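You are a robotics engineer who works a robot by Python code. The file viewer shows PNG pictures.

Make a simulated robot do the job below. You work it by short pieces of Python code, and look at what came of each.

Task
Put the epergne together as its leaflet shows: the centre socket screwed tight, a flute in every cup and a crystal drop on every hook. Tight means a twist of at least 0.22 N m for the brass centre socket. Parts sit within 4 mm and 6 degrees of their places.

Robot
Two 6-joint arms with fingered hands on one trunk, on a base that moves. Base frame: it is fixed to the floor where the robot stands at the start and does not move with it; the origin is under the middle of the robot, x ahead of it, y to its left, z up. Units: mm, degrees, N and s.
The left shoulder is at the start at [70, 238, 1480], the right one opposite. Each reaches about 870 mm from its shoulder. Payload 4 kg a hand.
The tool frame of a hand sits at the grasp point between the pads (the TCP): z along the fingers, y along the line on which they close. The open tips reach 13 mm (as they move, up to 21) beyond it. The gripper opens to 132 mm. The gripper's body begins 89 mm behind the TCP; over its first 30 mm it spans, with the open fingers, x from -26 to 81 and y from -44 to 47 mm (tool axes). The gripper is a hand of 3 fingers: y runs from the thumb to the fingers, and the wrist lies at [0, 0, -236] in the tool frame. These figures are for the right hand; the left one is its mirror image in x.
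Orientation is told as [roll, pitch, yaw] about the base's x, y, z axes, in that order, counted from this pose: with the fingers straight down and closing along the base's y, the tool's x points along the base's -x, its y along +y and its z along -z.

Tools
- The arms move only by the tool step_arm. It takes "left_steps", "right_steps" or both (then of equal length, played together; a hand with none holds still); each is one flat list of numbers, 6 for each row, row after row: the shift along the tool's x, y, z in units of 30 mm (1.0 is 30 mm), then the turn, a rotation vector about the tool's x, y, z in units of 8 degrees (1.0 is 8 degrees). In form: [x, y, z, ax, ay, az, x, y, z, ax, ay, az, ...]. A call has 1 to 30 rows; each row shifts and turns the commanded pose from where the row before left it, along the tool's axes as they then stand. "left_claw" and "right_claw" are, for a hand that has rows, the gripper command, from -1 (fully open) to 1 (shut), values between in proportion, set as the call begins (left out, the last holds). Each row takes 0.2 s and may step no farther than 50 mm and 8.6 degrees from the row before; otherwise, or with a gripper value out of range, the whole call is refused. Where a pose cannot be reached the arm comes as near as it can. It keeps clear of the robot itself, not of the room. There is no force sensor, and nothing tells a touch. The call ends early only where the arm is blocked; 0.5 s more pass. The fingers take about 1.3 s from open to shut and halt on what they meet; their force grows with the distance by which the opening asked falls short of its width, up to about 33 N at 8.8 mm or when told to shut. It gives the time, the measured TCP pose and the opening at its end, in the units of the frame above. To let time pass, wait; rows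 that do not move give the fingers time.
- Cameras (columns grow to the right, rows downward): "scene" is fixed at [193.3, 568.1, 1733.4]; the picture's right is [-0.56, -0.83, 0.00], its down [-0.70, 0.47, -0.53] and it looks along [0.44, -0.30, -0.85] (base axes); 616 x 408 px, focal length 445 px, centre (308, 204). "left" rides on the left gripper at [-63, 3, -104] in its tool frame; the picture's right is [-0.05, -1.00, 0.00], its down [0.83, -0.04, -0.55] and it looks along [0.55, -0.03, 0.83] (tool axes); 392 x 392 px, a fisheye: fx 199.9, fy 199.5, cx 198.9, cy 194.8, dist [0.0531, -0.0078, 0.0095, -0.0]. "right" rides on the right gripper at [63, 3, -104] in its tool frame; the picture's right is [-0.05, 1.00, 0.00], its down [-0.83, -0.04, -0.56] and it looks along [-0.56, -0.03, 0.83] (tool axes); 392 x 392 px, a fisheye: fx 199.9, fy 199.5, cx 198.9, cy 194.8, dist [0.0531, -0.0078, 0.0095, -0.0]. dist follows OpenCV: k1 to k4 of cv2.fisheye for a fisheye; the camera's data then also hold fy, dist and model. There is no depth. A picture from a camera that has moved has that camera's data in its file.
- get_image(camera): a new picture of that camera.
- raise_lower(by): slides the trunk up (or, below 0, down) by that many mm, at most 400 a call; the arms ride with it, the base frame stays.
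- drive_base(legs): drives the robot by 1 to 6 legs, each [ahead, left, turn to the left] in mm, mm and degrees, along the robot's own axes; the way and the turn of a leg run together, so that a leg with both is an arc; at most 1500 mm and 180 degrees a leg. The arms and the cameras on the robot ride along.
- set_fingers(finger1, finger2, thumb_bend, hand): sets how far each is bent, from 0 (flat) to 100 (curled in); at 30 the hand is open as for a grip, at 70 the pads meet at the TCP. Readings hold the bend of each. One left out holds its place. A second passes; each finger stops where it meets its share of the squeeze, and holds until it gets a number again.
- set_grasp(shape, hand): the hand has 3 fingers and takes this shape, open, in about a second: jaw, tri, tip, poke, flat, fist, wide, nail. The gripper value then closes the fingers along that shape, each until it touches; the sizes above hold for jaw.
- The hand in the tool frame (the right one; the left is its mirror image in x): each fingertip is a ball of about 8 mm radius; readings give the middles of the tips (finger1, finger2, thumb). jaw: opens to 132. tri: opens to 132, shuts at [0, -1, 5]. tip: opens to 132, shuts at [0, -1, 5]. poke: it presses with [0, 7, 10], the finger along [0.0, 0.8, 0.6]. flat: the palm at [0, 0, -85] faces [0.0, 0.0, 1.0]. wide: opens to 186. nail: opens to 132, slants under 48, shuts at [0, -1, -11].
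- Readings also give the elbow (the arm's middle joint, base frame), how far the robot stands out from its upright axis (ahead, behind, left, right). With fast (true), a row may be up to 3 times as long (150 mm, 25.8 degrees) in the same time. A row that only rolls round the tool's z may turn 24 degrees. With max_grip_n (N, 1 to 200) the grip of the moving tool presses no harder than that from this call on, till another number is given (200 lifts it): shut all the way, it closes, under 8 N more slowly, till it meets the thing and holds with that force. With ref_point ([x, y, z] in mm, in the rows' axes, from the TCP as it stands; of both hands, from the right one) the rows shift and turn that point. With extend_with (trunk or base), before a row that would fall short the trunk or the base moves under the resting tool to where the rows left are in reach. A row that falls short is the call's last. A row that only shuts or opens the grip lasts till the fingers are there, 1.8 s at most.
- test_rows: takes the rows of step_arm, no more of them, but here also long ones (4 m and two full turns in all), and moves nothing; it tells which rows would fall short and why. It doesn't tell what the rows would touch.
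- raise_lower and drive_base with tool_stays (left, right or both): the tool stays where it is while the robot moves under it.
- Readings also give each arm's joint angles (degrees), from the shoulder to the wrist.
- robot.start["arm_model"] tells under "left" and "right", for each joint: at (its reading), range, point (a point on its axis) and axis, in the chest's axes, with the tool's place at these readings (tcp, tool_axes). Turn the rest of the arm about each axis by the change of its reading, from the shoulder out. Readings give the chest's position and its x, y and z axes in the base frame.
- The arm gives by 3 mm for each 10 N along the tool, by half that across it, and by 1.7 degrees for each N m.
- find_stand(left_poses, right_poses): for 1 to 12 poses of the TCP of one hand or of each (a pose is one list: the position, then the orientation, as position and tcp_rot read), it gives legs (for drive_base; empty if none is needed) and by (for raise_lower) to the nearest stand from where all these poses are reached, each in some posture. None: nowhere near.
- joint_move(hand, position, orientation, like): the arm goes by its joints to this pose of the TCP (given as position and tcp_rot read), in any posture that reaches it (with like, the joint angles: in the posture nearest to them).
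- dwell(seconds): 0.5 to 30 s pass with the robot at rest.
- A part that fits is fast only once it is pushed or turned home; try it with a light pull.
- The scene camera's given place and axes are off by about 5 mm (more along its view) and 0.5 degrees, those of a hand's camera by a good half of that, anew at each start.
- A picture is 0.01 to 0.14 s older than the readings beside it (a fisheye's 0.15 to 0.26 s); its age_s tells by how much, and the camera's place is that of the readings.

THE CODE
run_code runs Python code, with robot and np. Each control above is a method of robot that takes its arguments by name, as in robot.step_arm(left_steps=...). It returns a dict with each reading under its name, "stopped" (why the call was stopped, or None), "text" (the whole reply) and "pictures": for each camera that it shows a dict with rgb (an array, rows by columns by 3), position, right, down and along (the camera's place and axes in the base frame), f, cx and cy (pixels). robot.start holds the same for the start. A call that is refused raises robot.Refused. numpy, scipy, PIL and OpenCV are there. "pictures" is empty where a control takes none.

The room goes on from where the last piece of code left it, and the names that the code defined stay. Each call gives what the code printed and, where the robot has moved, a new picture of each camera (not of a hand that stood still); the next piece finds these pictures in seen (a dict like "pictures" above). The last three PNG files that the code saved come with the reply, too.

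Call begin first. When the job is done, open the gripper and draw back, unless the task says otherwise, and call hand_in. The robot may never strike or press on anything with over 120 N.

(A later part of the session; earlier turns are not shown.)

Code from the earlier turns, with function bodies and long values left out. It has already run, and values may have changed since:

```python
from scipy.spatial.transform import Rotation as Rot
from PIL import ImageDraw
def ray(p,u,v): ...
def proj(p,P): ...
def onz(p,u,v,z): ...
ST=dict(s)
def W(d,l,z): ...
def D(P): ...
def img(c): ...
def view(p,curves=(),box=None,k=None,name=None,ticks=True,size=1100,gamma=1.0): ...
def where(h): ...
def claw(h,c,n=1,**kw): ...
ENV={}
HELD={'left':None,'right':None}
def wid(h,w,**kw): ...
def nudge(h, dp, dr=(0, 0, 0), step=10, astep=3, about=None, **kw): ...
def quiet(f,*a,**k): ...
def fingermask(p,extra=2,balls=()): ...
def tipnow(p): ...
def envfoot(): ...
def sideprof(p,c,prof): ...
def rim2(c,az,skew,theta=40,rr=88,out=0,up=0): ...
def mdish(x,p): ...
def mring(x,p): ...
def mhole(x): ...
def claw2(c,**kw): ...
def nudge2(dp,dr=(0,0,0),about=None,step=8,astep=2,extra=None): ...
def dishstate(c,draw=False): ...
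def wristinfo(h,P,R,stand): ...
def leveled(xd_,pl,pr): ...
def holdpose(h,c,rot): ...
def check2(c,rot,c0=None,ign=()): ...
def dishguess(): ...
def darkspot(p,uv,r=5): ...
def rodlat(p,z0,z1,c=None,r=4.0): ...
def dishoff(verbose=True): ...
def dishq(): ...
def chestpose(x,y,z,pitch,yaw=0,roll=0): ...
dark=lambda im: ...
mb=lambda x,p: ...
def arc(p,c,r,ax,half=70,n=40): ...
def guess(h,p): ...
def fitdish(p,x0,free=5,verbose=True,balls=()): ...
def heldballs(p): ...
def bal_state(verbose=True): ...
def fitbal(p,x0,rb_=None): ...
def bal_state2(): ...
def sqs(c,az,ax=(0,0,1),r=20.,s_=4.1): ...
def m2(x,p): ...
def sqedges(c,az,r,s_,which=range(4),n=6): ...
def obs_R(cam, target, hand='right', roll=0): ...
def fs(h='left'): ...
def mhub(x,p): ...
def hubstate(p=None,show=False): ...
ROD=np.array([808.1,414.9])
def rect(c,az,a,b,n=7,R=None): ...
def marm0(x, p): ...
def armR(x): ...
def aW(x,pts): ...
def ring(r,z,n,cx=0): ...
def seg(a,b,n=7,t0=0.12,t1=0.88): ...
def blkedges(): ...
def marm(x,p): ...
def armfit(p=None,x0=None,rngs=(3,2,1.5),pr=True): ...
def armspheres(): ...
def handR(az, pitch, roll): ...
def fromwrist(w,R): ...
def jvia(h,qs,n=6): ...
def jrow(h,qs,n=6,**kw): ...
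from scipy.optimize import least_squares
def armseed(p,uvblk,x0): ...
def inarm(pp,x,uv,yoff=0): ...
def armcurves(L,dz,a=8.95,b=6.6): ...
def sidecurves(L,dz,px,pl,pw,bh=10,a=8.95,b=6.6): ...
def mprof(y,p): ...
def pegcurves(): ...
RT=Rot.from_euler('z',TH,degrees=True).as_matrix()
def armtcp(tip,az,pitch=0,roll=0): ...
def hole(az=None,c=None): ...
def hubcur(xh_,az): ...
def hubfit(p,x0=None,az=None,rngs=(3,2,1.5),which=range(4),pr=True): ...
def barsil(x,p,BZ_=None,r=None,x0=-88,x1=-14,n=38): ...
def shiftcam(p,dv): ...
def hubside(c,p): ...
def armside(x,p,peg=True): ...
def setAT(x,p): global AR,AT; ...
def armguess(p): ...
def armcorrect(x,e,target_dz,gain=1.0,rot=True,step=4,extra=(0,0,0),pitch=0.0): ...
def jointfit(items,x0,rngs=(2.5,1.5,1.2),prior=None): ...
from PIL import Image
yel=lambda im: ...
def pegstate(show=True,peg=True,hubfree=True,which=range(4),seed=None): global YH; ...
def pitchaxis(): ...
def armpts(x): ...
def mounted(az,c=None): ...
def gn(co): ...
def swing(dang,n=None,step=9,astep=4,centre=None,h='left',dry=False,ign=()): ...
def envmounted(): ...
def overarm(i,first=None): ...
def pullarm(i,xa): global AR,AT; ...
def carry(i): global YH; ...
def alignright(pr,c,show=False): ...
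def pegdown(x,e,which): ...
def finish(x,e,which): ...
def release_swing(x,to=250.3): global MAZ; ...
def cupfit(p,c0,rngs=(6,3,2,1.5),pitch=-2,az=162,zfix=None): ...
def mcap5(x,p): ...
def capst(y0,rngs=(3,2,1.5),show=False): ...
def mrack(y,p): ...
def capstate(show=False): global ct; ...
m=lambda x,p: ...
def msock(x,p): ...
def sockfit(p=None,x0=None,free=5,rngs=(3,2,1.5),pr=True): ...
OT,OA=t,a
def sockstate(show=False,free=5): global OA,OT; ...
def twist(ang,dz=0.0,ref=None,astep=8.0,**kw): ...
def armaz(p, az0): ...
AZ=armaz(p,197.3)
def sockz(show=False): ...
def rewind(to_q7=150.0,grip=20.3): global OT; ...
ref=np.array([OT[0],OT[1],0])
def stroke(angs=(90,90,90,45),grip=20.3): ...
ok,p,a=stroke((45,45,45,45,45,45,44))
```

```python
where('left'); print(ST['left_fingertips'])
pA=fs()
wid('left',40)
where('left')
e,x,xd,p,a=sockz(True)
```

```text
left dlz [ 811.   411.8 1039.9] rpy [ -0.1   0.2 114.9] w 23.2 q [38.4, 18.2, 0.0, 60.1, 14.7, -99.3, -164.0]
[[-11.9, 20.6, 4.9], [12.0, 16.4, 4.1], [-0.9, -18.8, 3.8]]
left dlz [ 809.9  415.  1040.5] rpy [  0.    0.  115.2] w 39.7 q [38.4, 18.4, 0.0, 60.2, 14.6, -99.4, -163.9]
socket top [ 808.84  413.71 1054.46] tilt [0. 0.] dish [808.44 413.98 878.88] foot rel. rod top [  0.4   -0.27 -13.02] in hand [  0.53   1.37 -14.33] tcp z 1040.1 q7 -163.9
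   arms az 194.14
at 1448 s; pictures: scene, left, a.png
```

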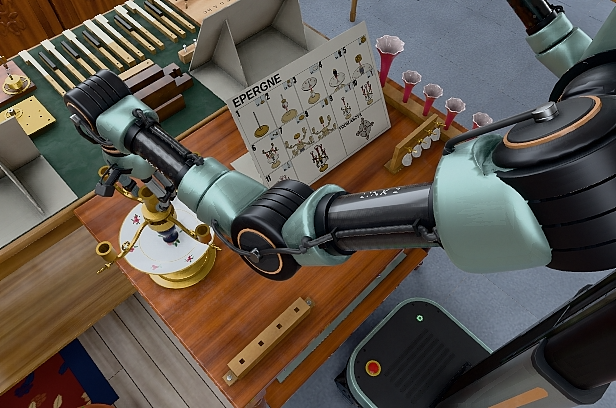

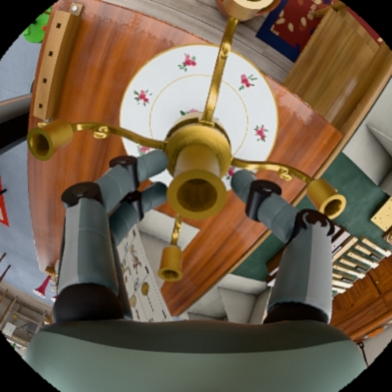

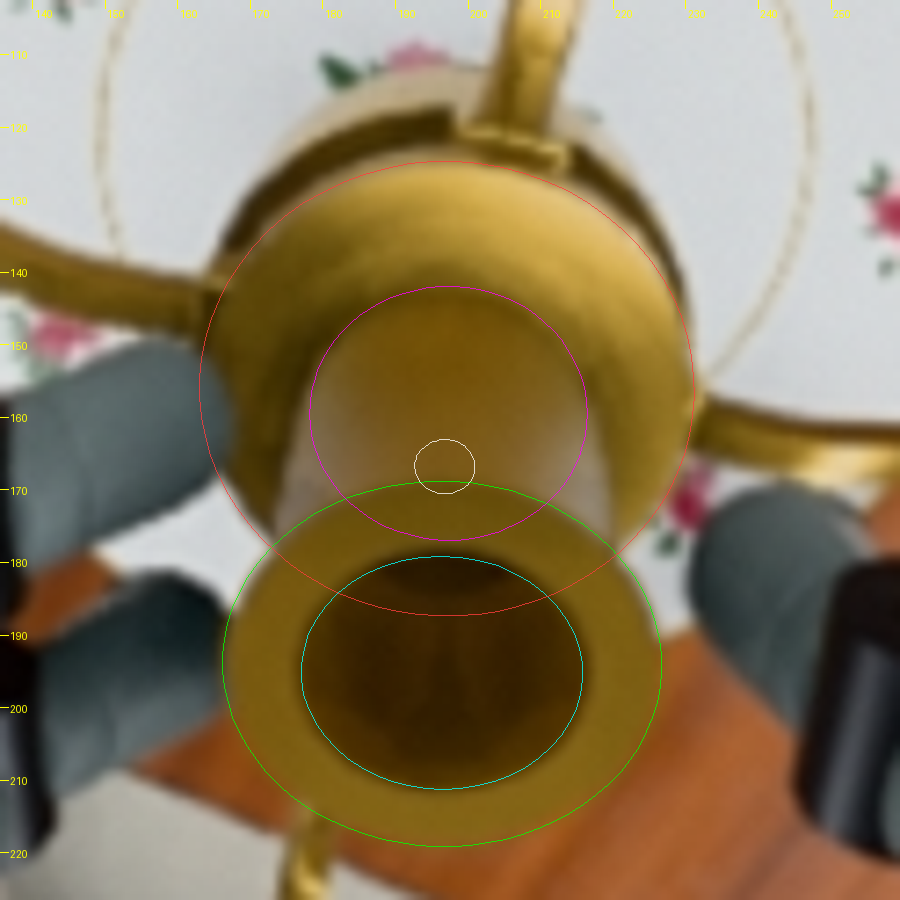

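```python
e,x,xd,p,a=rewind(to_q7=75.0,grip=40)
wid('left',26); claw('left',1.0,max_grip_n=24); 
e,x,xd,p,a=sockz(); print(ST['left_fingertips'])
ref=np.array([OT[0],OT[1],0])
q0=ST['left_joint angles'][6]; y0=ST['left_tcp_rot'][2]; tot=0
for i in range(5):
    twist(4,0,ref,astep=2); tot+=4
    q1=ST['left_joint angles'][6]; y1=ST['left_tcp_rot'][2]
    e,x,xd,p,a=sockz(i==4)
    print('   cmd',tot,'q7 lag %.2f yaw lag %.2f'%(tot-(q0-q1),tot-(y0-y1)),ST['left_fingertips'],ST['left_tcp_rot'])
    if abs(OT[0]-ref[0])>2.5: print('walks'); break
```

```text
socket top [ 806.65  415.37 1055.42] tilt [0. 0.] dish [806.54 415.36 879.92] foot rel. rod top [  0.1    0.02 -13.1 ] in hand [  1.43   1.05 -15.42] tcp z 1040.0 q7 75.2
   arms az 193.63
socket top [ 807.35  414.58 1054.79] tilt [0. 0.] dish [807.41 414.46 879.2 ] foot rel. rod top [ -0.06   0.12 -13.01] in hand [ -0.53   1.5  -16.95] tcp z 1037.8 q7 75.3
   arms az 194.13
socket top [ 807.26  414.48 1054.71] tilt [0. 0.] dish [807.35 414.42 879.26] foot rel. rod top [ -0.09   0.06 -13.16] in hand [ -0.38   1.34 -16.72] tcp z 1038.0 q7 75.3
   arms az 194.15
socket top [ 807.84  414.45 1055.97] tilt [0. 0.] dish [807.66 415.02 880.16] foot rel. rod top [  0.18  -0.58 -12.78] in hand [ -1.26   2.31 -17.75] tcp z 1038.2 q7 75.6
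   arms az 194.11
[[-11.5, 19.8, 5.6], [12.6, 18.6, 4.0], [0.1, -17.7, 3.3]]
socket top [ 807.23  414.03 1056.05] tilt [0. 0.] dish [806.95 414.39 880.25] foot rel. rod top [  0.28  -0.37 -12.8 ] in hand [ -1.4    2.32 -17.7 ] tcp z 1038.3 q7 71.8
   arms az 195.68
   cmd 4 q7 lag 0.10 yaw lag 0.20 [[-11.5, 19.8, 5.6], [12.6, 18.6, 4.0], [0.0, -18.4, 3.1]] [0.2, 0.1, 0.4]
socket top [ 807.95  414.54 1055.36] tilt [0. 0.] dish [807.47 414.69 879.79] foot rel. rod top [  0.48  -0.14 -13.04] in hand [ -1.72   2.46 -17.66] tcp z 1037.7 q7 67.8
   arms az 193.14
   cmd 8 q7 lag 0.20 yaw lag 0.40 [[-12.0, 20.5, 4.8], [12.6, 18.6, 4.0], [0.0, -18.4, 3.1]] [0.1, 0.3, -3.6]
socket top [ 808.11  414.29 1055.78] tilt [0. 0.] dish [807.73 414.51 880.25] foot rel. rod top [  0.38  -0.22 -13.07] in hand [ -2.45   2.32 -17.75] tcp z 1038.0 q7 63.5
   arms az 192.68
   cmd 12 q7 lag 0.00 yaw lag 0.20 [[-12.0, 20.5, 4.8], [12.0, 16.4, 4.3], [0.0, -18.4, 3.1]] [0.0, 0.2, -7.6]
socket top [ 807.43  414.7  1055.76] tilt [0. 0.] dish [807.18 414.83 880.2 ] foot rel. rod top [  0.24  -0.13 -13.04] in hand [ -3.59   1.72 -17.93] tcp z 1037.8 q7 59.4
   arms az 191.91
   cmd 16 q7 lag 0.00 yaw lag 0.10 [[-12.0, 20.5, 4.8], [11.4, 16.5, 3.8], [0.0, -18.4, 3.1]] [-0.2, 0.1, -11.8]
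socket top [ 806.23  413.68 1057.13] tilt [0. 0.] dish [806.03 414.02 881.03] foot rel. rod top [  0.2   -0.35 -12.5 ] in hand [ -4.17   1.5  -18.05] tcp z 1039.1 q7 55.4
   arms az 191.53
   cmd 20 q7 lag 0.00 yaw lag 0.30 [[-12.0, 20.5, 4.8], [12.3, 14.9, 3.6], [0.2, -17.7, 3.0]] [-0.2, 0.2, -15.7]
walks
at 1462 s; pictures: scene, left, a.png
```

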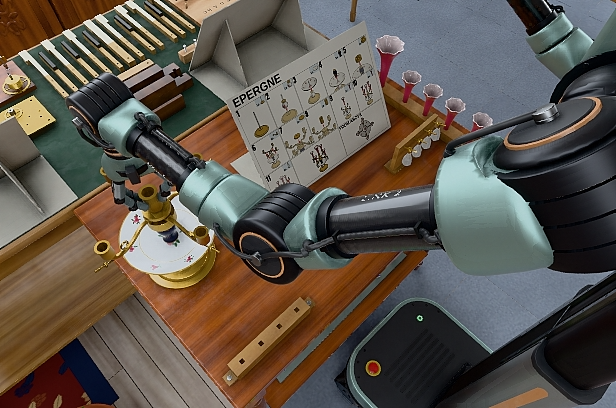

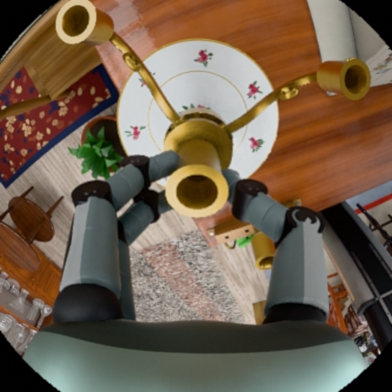

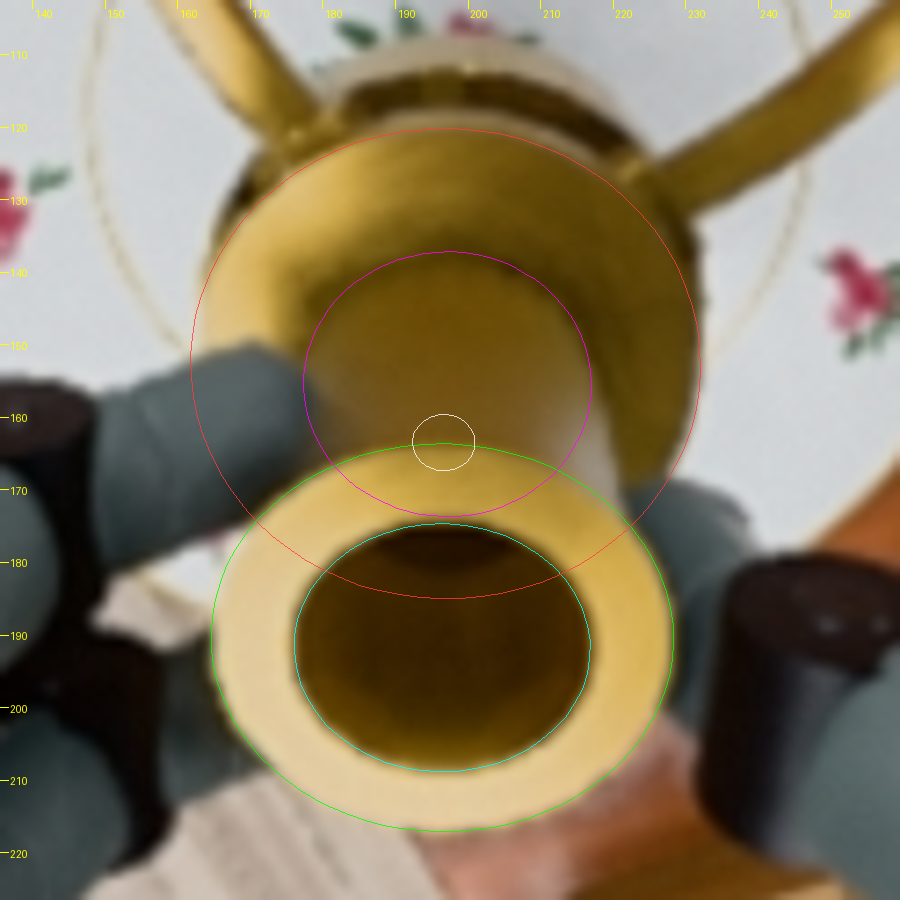

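```python
e,x,xd,p,a=rewind(to_q7=85.0,grip=40)
wid('left',26); wid('left',15.5,max_grip_n=33)
e,x,xd,p,a=sockz(); print(ST['left_fingertips'],ST['left_width'])
ref=np.array([OT[0],OT[1],0])
q0=ST['left_joint angles'][6]; y0=ST['left_tcp_rot'][2]; tot=0
for i in range(6):
    twist(5,0,ref,astep=2.5); tot+=5
    q1=ST['left_joint angles'][6]; y1=ST['left_tcp_rot'][2]
    e,x,xd,p,a=sockz(i==5)
    print('   cmd',tot,'q7 lag %.2f yaw lag %.2f'%(tot-(q0-q1),tot-(y0-y1)),ST['left_fingertips'],ST['left_tcp_rot'])
    if abs(OT[0]-ref[0])>2.8: print('walks'); break
```

```text
socket top [ 807.41  414.24 1055.14] tilt [0. 0.] dish [807.41 413.99 879.37] foot rel. rod top [  0.     0.25 -12.84] in hand [ -0.97   0.42 -17.19] tcp z 1037.9 q7 84.9
   arms az 193.90
socket top [ 807.7   414.31 1054.78] tilt [0. 0.] dish [807.94 414.17 879.  ] foot rel. rod top [ -0.24   0.14 -12.82] in hand [ -0.95   1.4  -17.29] tcp z 1037.5 q7 84.9
   arms az 191.00
socket top [ 807.86  414.29 1054.97] tilt [0. 0.] dish [807.99 414.14 879.07] foot rel. rod top [ -0.13   0.15 -12.7 ] in hand [ -1.04   1.49 -17.43] tcp z 1037.5 q7 84.9
   arms az 191.13
socket top [ 808.26  414.3  1055.4 ] tilt [0. 0.] dish [807.73 414.19 879.39] foot rel. rod top [  0.53   0.11 -12.59] in hand [ -1.43   1.52 -18.28] tcp z 1037.1 q7 84.9
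   arms az 190.97
[[-12.1, 19.5, 5.4], [12.6, 16.5, 4.6], [-0.2, -18.9, 2.4]] 24.8
socket top [ 807.9   414.37 1055.78] tilt [0. 0.] dish [807.71 414.52 879.75] foot rel. rod top [  0.19  -0.15 -12.57] in hand [ -1.12   1.39 -18.2 ] tcp z 1037.6 q7 80.4
   arms az 195.84
   cmd 5 q7 lag 0.50 yaw lag 0.40 [[-12.3, 18.8, 4.9], [12.6, 16.5, 4.6], [-0.2, -18.9, 2.4]] [0.2, 0.3, 9.3]
socket top [ 807.76  415.06 1055.24] tilt [0. 0.] dish [807.83 415.19 879.41] foot rel. rod top [ -0.07  -0.13 -12.77] in hand [ -1.06   1.38 -17.87] tcp z 1037.4 q7 75.8
   arms az 199.57
   cmd 10 q7 lag 0.90 yaw lag 1.00 [[-12.3, 18.8, 4.9], [12.6, 16.5, 4.6], [-0.2, -18.9, 2.4]] [-0.1, 0.0, 4.5]
socket top [ 807.35  415.01 1055.95] tilt [0. 0.] dish [806.94 415.3  880.1 ] foot rel. rod top [  0.41  -0.29 -12.76] in hand [ -1.15   1.37 -18.  ] tcp z 1038.0 q7 70.7
   arms az 190.20
   cmd 15 q7 lag 0.80 yaw lag 0.90 [[-12.3, 18.8, 4.9], [12.6, 16.5, 4.6], [-0.2, -18.9, 2.4]] [0.0, 0.4, -0.4]
socket top [ 807.71  415.12 1055.7 ] tilt [0. 0.] dish [807.37 415.49 879.79] foot rel. rod top [  0.34  -0.36 -12.69] in hand [ -1.36   1.27 -18.03] tcp z 1037.7 q7 65.7
   arms az 188.62
   cmd 20 q7 lag 0.90 yaw lag 0.90 [[-12.3, 18.8, 4.9], [12.3, 15.3, 3.9], [-0.2, -18.9, 2.4]] [-0.2, 0.2, -5.4]
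socket top [ 806.66  415.25 1055.56] tilt [0. 0.] dish [806.15 415.9  879.92] foot rel. rod top [  0.51  -0.65 -12.97] in hand [ -1.47   1.33 -18.06] tcp z 1037.5 q7 60.6
   arms az 188.71
   cmd 25 q7 lag 0.80 yaw lag 0.90 [[-12.3, 18.8, 4.9], [12.3, 15.3, 3.9], [-0.2, -18.9, 2.4]] [-0.1, 0.1, -10.5]
socket top [ 807.58  415.15 1055.67] tilt [0. 0.] dish [807.14 415.65 880.01] foot rel. rod top [  0.44  -0.5  -12.94] in hand [ -1.61   1.34 -18.14] tcp z 1037.5 q7 55.9
   arms az 187.32
   cmd 30 q7 lag 1.10 yaw lag 1.10 [[-12.3, 18.8, 4.9], [12.3, 15.3, 3.9], [-0.2, -18.9, 2.4]] [-0.1, 0.3, -15.2]
at 1478 s; pictures: scene, a.png
```

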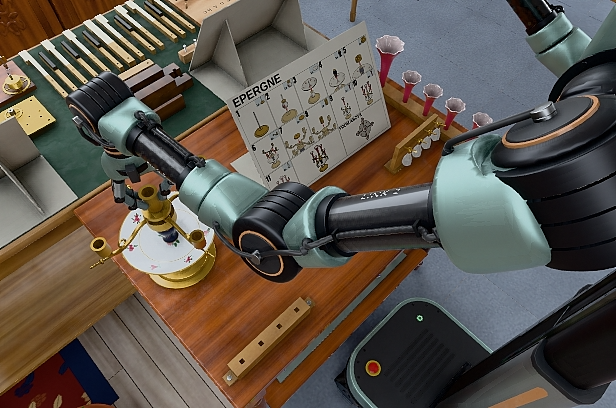

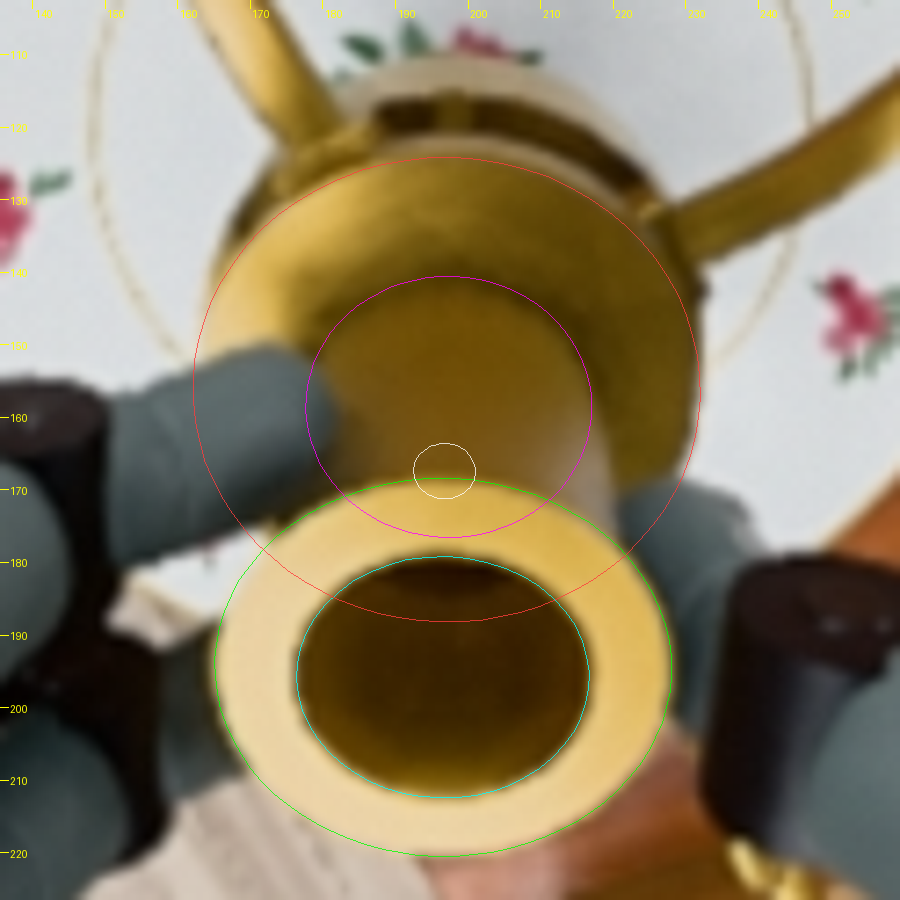

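```python
import inspect
where('left'); where('right')
p=fs('left'); view(p,name='a.png',size=900)
s=img('scene'); view(s,name='b.png',size=1200)
```

```text
left dlz [ 804.4  415.2 1037.4] rpy [ -0.1   0.3 -25.1] w 23.4 q [37.7, 18.4, 0.0, 60.8, 14.6, -99.8, 55.9]
right dlz [ 840.6 -133.4 1266. ] rpy [ 73.1 -55.5 -37.6] w 34.1 q [10.4, 14.1, 0.0, 110.4, 59.9, -50.5, -94.2]
at 1479 s; pictures: scene, a.png, b.png
```

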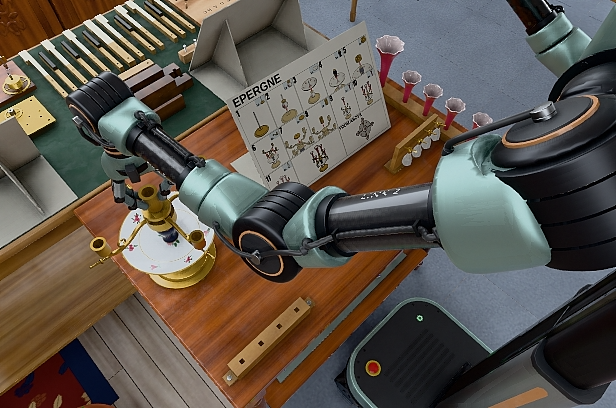

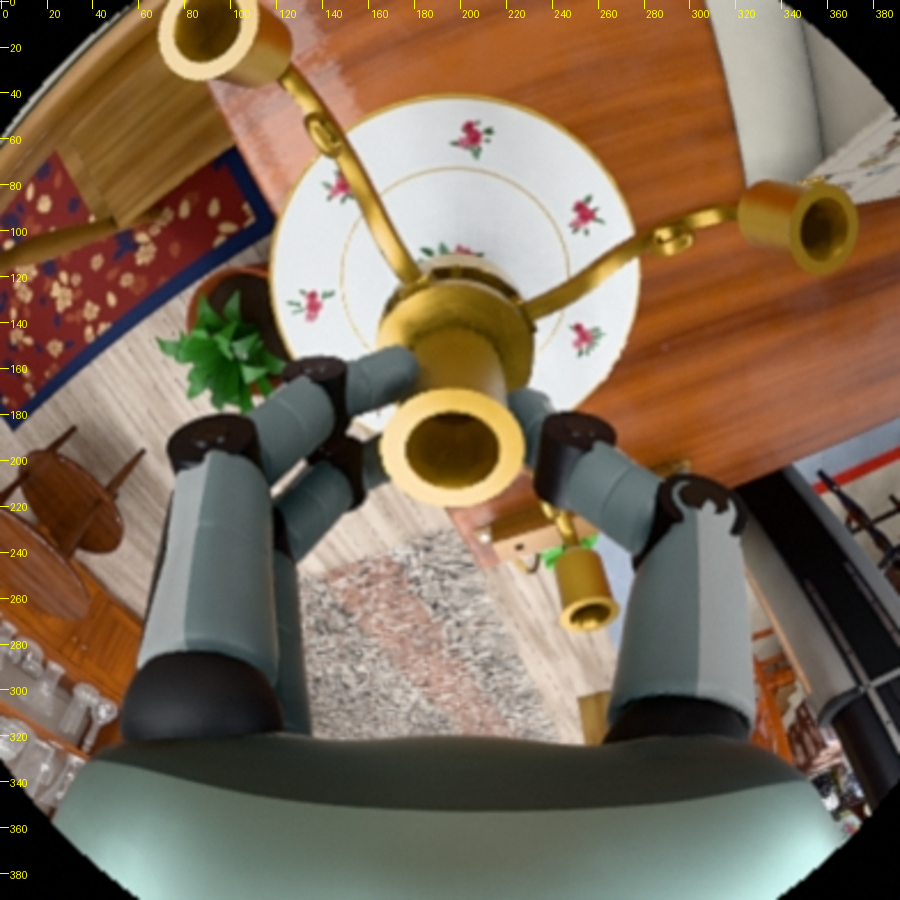

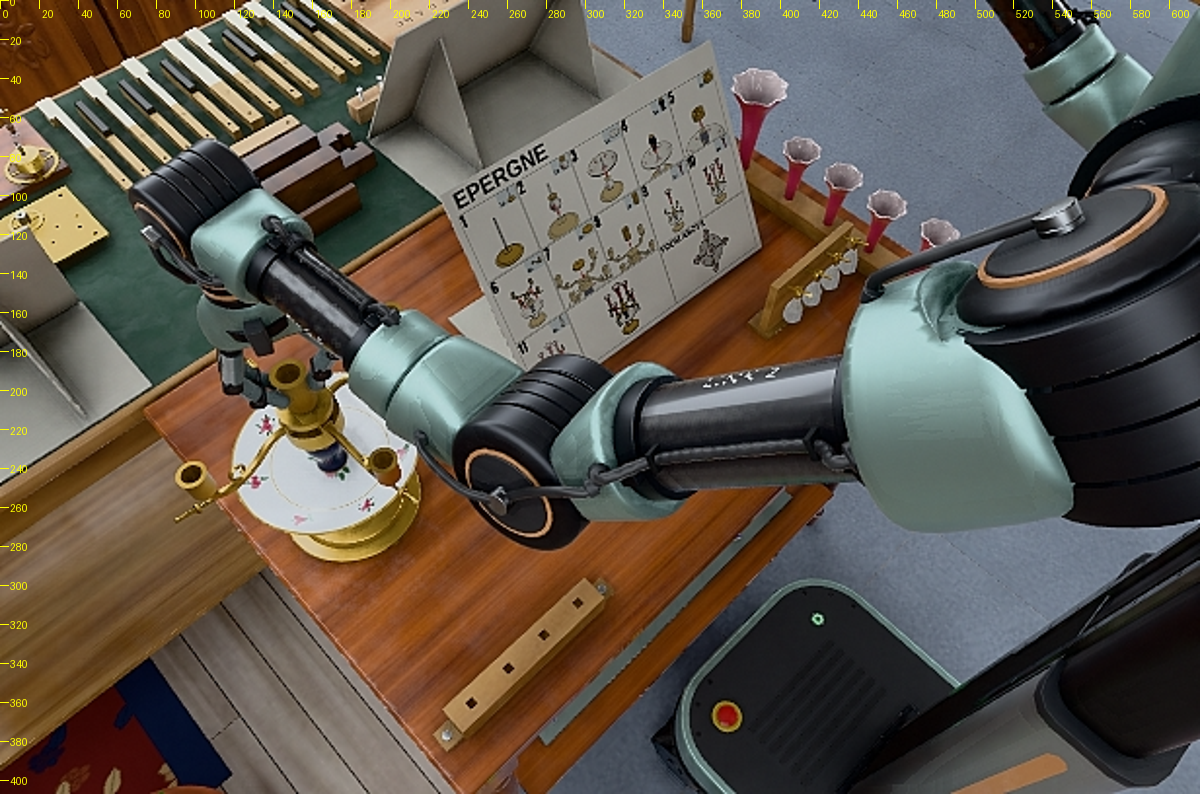

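```python
from scipy import ndimage as ndi
def flowers(p):
    a=p['rgb'].astype(float); m=(a[...,0]>120)&(a[...,0]-a[...,1]>60)&(a[...,2]>a[...,1]+8)
    L,n=ndi.label(m); out=[]
    for i in range(1,n+1):
        k=L==i
        if k.sum()<12: continue
        v,u=np.nonzero(k); P=D(onz(p,(u.mean(),v.mean()),899.0)) if True else None
        r=np.hypot(P[0]-ROD[0],P[1]-ROD[1])
        if 55<r<95: out.append((np.degrees(np.arctan2(P[1]-ROD[1],P[0]-ROD[0]))%360,r))
    return np.array(sorted(out))
def cups(p,az0,ks=(0,1,2,3)):
    out={}
    for k in ks:
        a=np.radians(az0+90*k); c=np.array([ROD[0]+121*np.cos(a),ROD[1]+121*np.sin(a),1030.5])
        uv=proj(p,W(*c)[None])[0]
        if not(12<uv[0]<380 and 12<uv[1]<380): continue
        y=quiet(cupfit,p,c,az=az0+90*k)
        out[k]=(round(float(np.degrees(np.arctan2(y[1]-ROD[1],y[0]-ROD[0]))%360-90*k)%360,2),round(float(np.hypot(y[0]-ROD[0],y[1]-ROD[1])),1),round(float(y[2]),1))
    return out
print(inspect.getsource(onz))
print(flowers(p)); print(cups(p,187.3))
```

```text
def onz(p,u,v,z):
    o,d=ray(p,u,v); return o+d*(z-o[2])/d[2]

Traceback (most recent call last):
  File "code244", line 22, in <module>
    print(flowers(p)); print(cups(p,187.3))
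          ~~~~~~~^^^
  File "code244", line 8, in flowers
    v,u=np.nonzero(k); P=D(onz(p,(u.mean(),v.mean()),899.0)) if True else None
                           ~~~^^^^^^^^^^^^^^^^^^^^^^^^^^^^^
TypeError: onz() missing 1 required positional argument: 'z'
at 1479 s; pictures: none, as the robot has not moved
```

```python
def flowers(p):
    a=p['rgb'].astype(float); m=(a[...,0]>120)&(a[...,0]-a[...,1]>60)&(a[...,2]>a[...,1]+8)
    L,n=ndi.label(m); out=[]
    for i in range(1,n+1):
        k=L==i
        if k.sum()<12: continue
        v,u=np.nonzero(k); P=D(onz(p,u.mean(),v.mean(),899.0))
        r=np.hypot(P[0]-ROD[0],P[1]-ROD[1])
        if 55<r<95: out.append((np.degrees(np.arctan2(P[1]-ROD[1],P[0]-ROD[0]))%360,r))
    return np.array(sorted(out))
print(flowers(p)); print(cups(p,187.3))
```

```text
[[ 24.38  80.95]
 [ 73.03  80.48]
 [227.27  77.29]
 [279.65  78.34]
 [332.09  80.13]]
{0: (185.16, 165.4, 999.2), 1: (186.6, 119.7, 1030.6), 3: (187.3, 121.0, 1033.5)}
at 1479 s; pictures: none, as the robot has not moved
```

```python
ref=np.array([OT[0],OT[1],0]); print(ref)
q0=ST['left_joint angles'][6]; y0=ST['left_tcp_rot'][2]; tot=0; az=187.0
LOG=[]
for i in range(6):
    twist(5,0,ref,astep=2.5); tot+=5
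    q1=ST['left_joint angles'][6]; y1=ST['left_tcp_rot'][2]
    p=fs(); c=cups(p,az,(1,3)); az=np.mean([v[0] for v in c.values()])
    print('cmd',tot,'q7 lag %.2f yaw lag %.2f'%(tot-(q0-q1),tot-(y0-y1)),c,flowers(p)[:,0].round(1),ST['left_width'])
view(p,name='a.png',size=900)
```

```text
[-1.61  1.34  0.  ]
cmd 5 q7 lag -0.30 yaw lag -0.20 {1: (181.83, 139.6, 1006.4), 3: (187.0, 121.0, 1027.5)} [ 24.7  72.7 226.7 279.2 331.8] 23.4
cmd 10 q7 lag 0.00 yaw lag 0.00 {1: (184.02, 120.2, 1030.6), 3: (184.41, 121.0, 1027.5)} [ 24.5  72.8 226.4 278.4 330.7] 23.3
cmd 15 q7 lag 0.20 yaw lag 0.20 {1: (182.89, 120.1, 1031.5), 3: (99.76, 41.6, 1115.3)} [ 23.4  71.6 227.1 279.  330.7] 23.4
cmd 20 q7 lag 0.30 yaw lag 0.30 {1: (144.75, 111.3, 1041.5), 3: (151.7, 331.7, 852.9)} [ 23.3  71.2 226.5 278.9 330.5] 23.3
cmd 25 q7 lag 0.10 yaw lag 0.20 {1: (143.99, 134.6, 1018.8), 3: (148.23, 121.0, 1030.5)} [ 22.8  69.5 175.4 227.  278.8 330.2] 23.3
cmd 30 q7 lag 0.30 yaw lag 0.50 {1: (146.33, 111.8, 1039.4), 3: (146.11, 121.0, 1027.5)} [173.5 226.1 278.  330.2] 22.9
at 1488 s; pictures: scene, left, a.png
```

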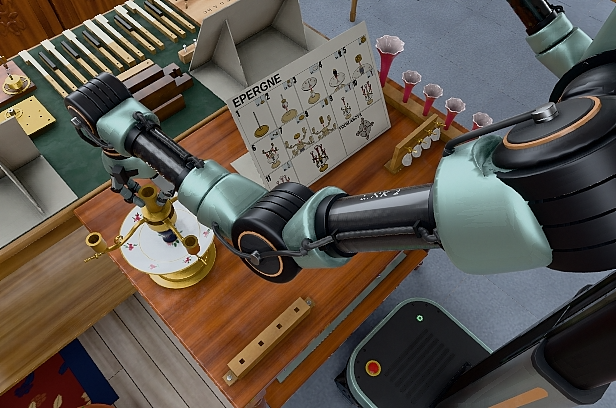

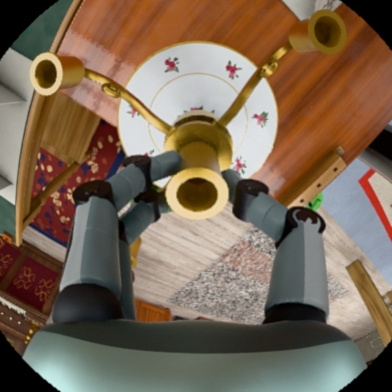

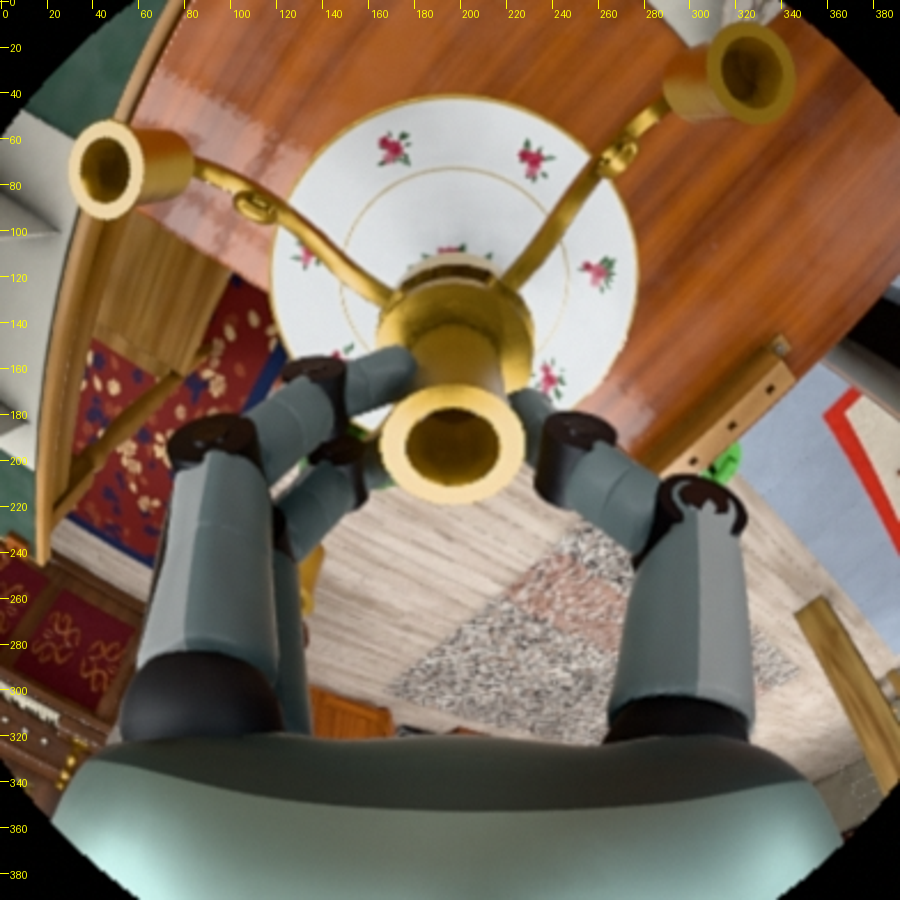

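```python
twist(5,0,ref,astep=2.5); tot+=5
def lag(): return 'q7 lag %.2f yaw lag %.2f'%(tot-(q0-ST['left_joint angles'][6]),tot-(y0-ST['left_tcp_rot'][2]))
print('loaded',lag()); pA=fs(); print(flowers(pA)[:,0].round(1))
wid('left',42); print('released',lag()); pB=fs(); print(flowers(pB)[:,0].round(1))
for i in range(3):
    twist(5,0,ref,astep=2.5); tot+=5; print('free',lag())
# relative rotation of the picture between pA and pB
import cv2
def relrot(pA,pB):
    a=cv2.cvtColor(pA['rgb'],cv2.COLOR_RGB2GRAY); b=cv2.cvtColor(pB['rgb'],cv2.COLOR_RGB2GRAY)
    m=(~fingermask(pA)).astype(np.uint8)*255; m[200:,60:330]=0; m[300:]=0
    k=cv2.goodFeaturesToTrack(a,200,0.02,6,mask=m); k2,st,er=cv2.calcOpticalFlowPyrLK(a,b,k,None,winSize=(13,13),maxLevel=2)
    ok=st[:,0]==1; k=k[ok,0]; k2=k2[ok,0]
    A=np.array([ray(pA,*x)[1] for x in k]); B=np.array([ray(pA,*x)[1] for x in k2])
    A/=np.linalg.norm(A,axis=1)[:,None];B/=np.linalg.norm(B,axis=1)[:,None]
    r=least_squares(lambda w:(Rot.from_rotvec(w).apply(B)-A).ravel(),np.zeros(3),loss='cauchy',f_scale=0.002)
    return np.degrees(r.x),len(k)
print(relrot(pA,pB))
p=fs(); view(p,name='a.png',size=900)
```

```text
loaded q7 lag -0.20 yaw lag -0.10
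[173.7 226.5 278.4 330.2]
released q7 lag -0.80 yaw lag -0.80
[173.2 226.3 277.3 329.8]
free q7 lag -1.00 yaw lag -0.90
free q7 lag -0.90 yaw lag -0.70
free q7 lag -0.80 yaw lag -0.80
(array([-0.13, -0.19, -0.27]), 61)
at 1495 s; pictures: scene, left, a.png
```

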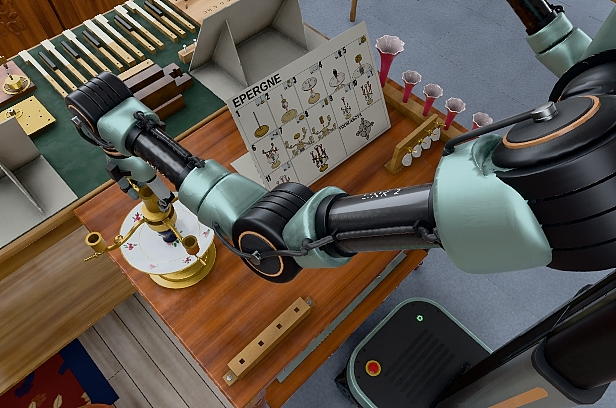

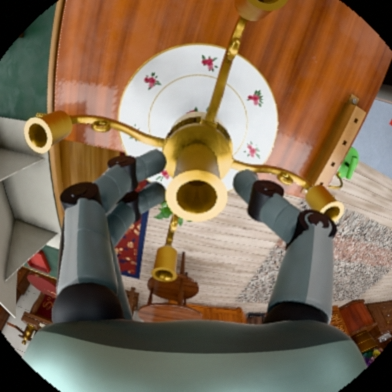

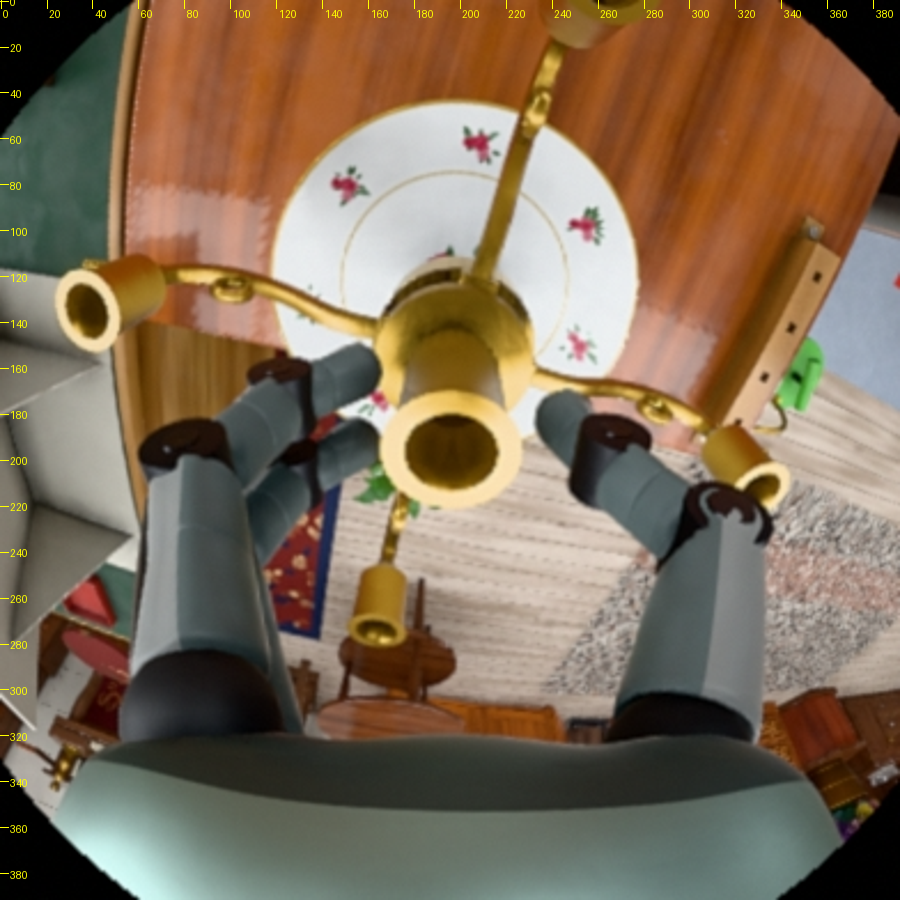

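```python
print(np.degrees(Rot.from_matrix(pB['R']@pA['R'].T).as_rotvec()), pB['P']-pA['P'])
a=cv2.cvtColor(pA['rgb'],cv2.COLOR_RGB2GRAY); b=cv2.cvtColor(pB['rgb'],cv2.COLOR_RGB2GRAY)
m=(~fingermask(pA)).astype(np.uint8)*255; m[200:,60:330]=0; m[300:]=0
k=cv2.goodFeaturesToTrack(a,200,0.01,8,mask=m); k2,st,er=cv2.calcOpticalFlowPyrLK(a,b,k,None,winSize=(13,13),maxLevel=2)
I=Image.fromarray(pA['rgb']).resize((980,980),Image.BICUBIC); dr=ImageDraw.Draw(I)
for x,y in zip(k[:,0],k2[:,0]):
    dr.line([tuple(x*2.5),tuple(x*2.5+(y-x)*25)],fill=(0,255,0),width=2); dr.ellipse([x[0]*2.5-2,x[1]*2.5-2,x[0]*2.5+2,x[1]*2.5+2],fill=(0,0,255))
I.save('a.png')
```

```text
[-0.02 -0.09 -0.51] [ 1.1  -1.7   1.12]
at 1495 s; pictures: a.png
```

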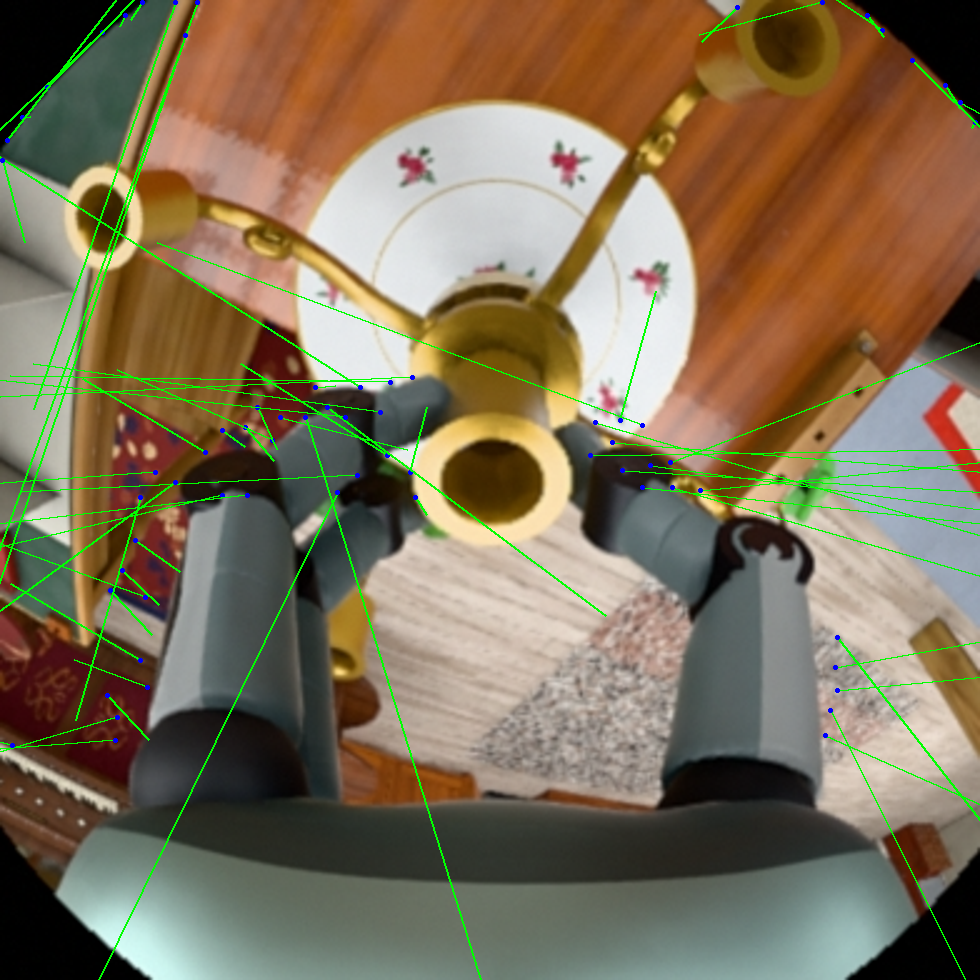

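```python
m=(fingermask(pA)).astype(np.uint8)*255; m[300:]=0
yy,xx_=np.mgrid[:392,:392]; m[np.hypot(xx_-199,yy-195)>215]=0
k=cv2.goodFeaturesToTrack(a,200,0.01,7,mask=m); k2,st,er=cv2.calcOpticalFlowPyrLK(a,b,k,None,winSize=(13,13),maxLevel=2)
k=k[:,0];k2=k2[:,0]
I=Image.fromarray(pA['rgb']).resize((980,980),Image.BICUBIC); dr=ImageDraw.Draw(I)
for x,y in zip(k,k2):
    dr.line([tuple(x*2.5),tuple(x*2.5+(y-x)*25)],fill=(0,255,0),width=2); dr.ellipse([x[0]*2.5-2,x[1]*2.5-2,x[0]*2.5+2,x[1]*2.5+2],fill=(0,0,255))
I.save('a.png')
far=k[:,1]>170
A=np.array([ray(pA,*x)[1] for x in k[far]]); B=np.array([ray(pA,*x)[1] for x in k2[far]])
A/=np.linalg.norm(A,axis=1)[:,None];B/=np.linalg.norm(B,axis=1)[:,None]
r=least_squares(lambda w:(Rot.from_rotvec(w).apply(B)-A).ravel(),np.zeros(3),loss='cauchy',f_scale=0.002); print(np.degrees(r.x),far.sum())
```

```text
[-0.05 -0.16 -0.48] 105
at 1495 s; pictures: a.png
```

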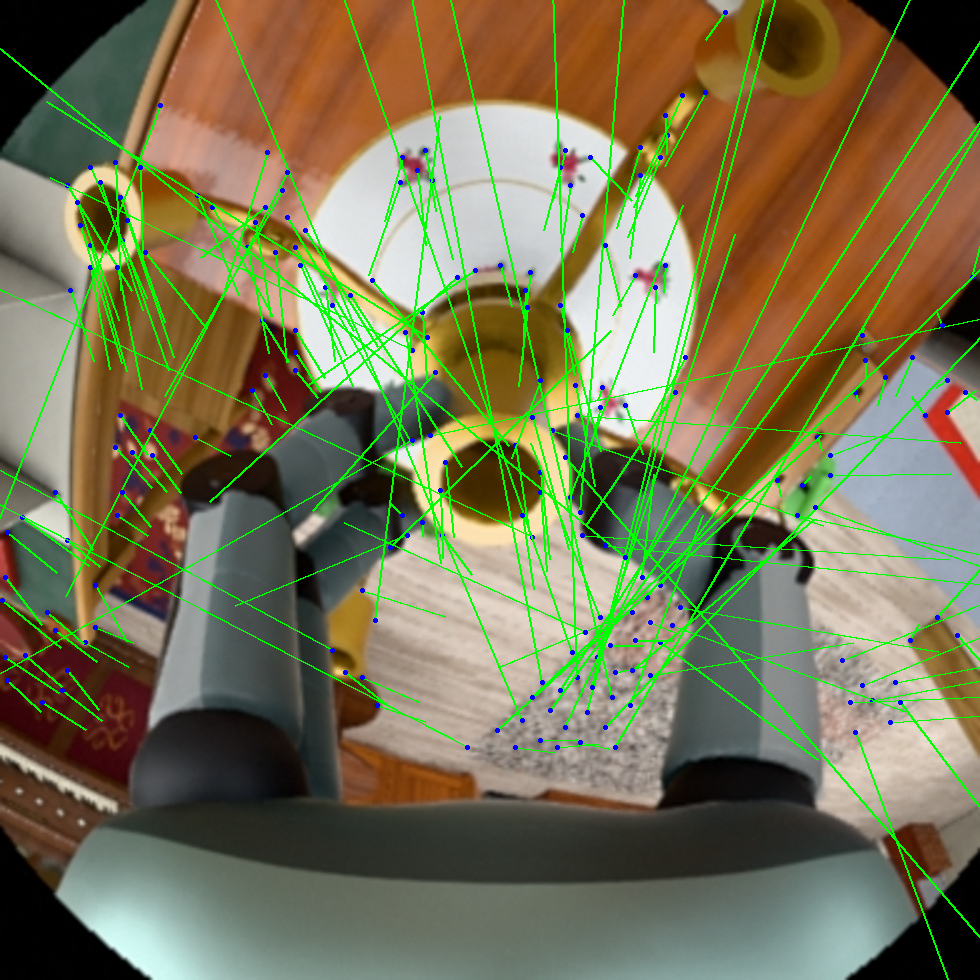

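```python
HELD['left']=None
p=fs()
print(cups(p,179.5,(0,1,2)))
nudge('left',(0,0,45),step=10)
p=fs(); c=cups(p,179.5); print(c)
view(p,name='a.png',size=900)
for k in ('foot','knop','dish','bal','hub','cap','flute0','flute4','drop0','droprack','fluterack'):
    e=ENV[k]; e=e if isinstance(e,np.ndarray) else e[0] if isinstance(e,tuple) else e
    try:
        X=np.array([D(x[:3]) for x in np.asarray(e.data if hasattr(e,'query') else e)]); print(k,X.min(0).round(0),X.max(0).round(0),len(X))
    except Exception as ex: print(k,type(e),ex)
```

```text
{0: (179.99, 121.8, 1028.0), 2: (178.95, 118.2, 1030.5)}
{0: (179.5, 121.0, 1027.5), 2: (178.88, 118.4, 1030.9), 3: (182.03, 211.9, 946.2)}
foot [785. 189. 780.] [947. 351. 820.] 1929
knop [838. 242. 820.] [894. 298. 880.] 859
dish [766. 170. 880.] [966. 370. 911.] 4508
bal [846. 249. 884.] [887. 290. 958.] 636
hub [837. 240. 959.] [897. 300. 994.] 569
cap [840. 243. 994.] [ 895.  297. 1005.] 339
flute0 [ 447. -465.  810.] [ 503. -409.  895.] 498
flute4 [ 730. -509.  808.] [ 808. -431.  958.] 1125
drop0 [ 540. -384.  820.] [ 574. -360.  889.] 253
droprack [ 556. -402.  780.] [ 638. -233.  886.] 2349
fluterack [ 452. -504.  780.] [ 798. -397.  810.] 1796
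at 1497 s; pictures: scene, left, a.png
```

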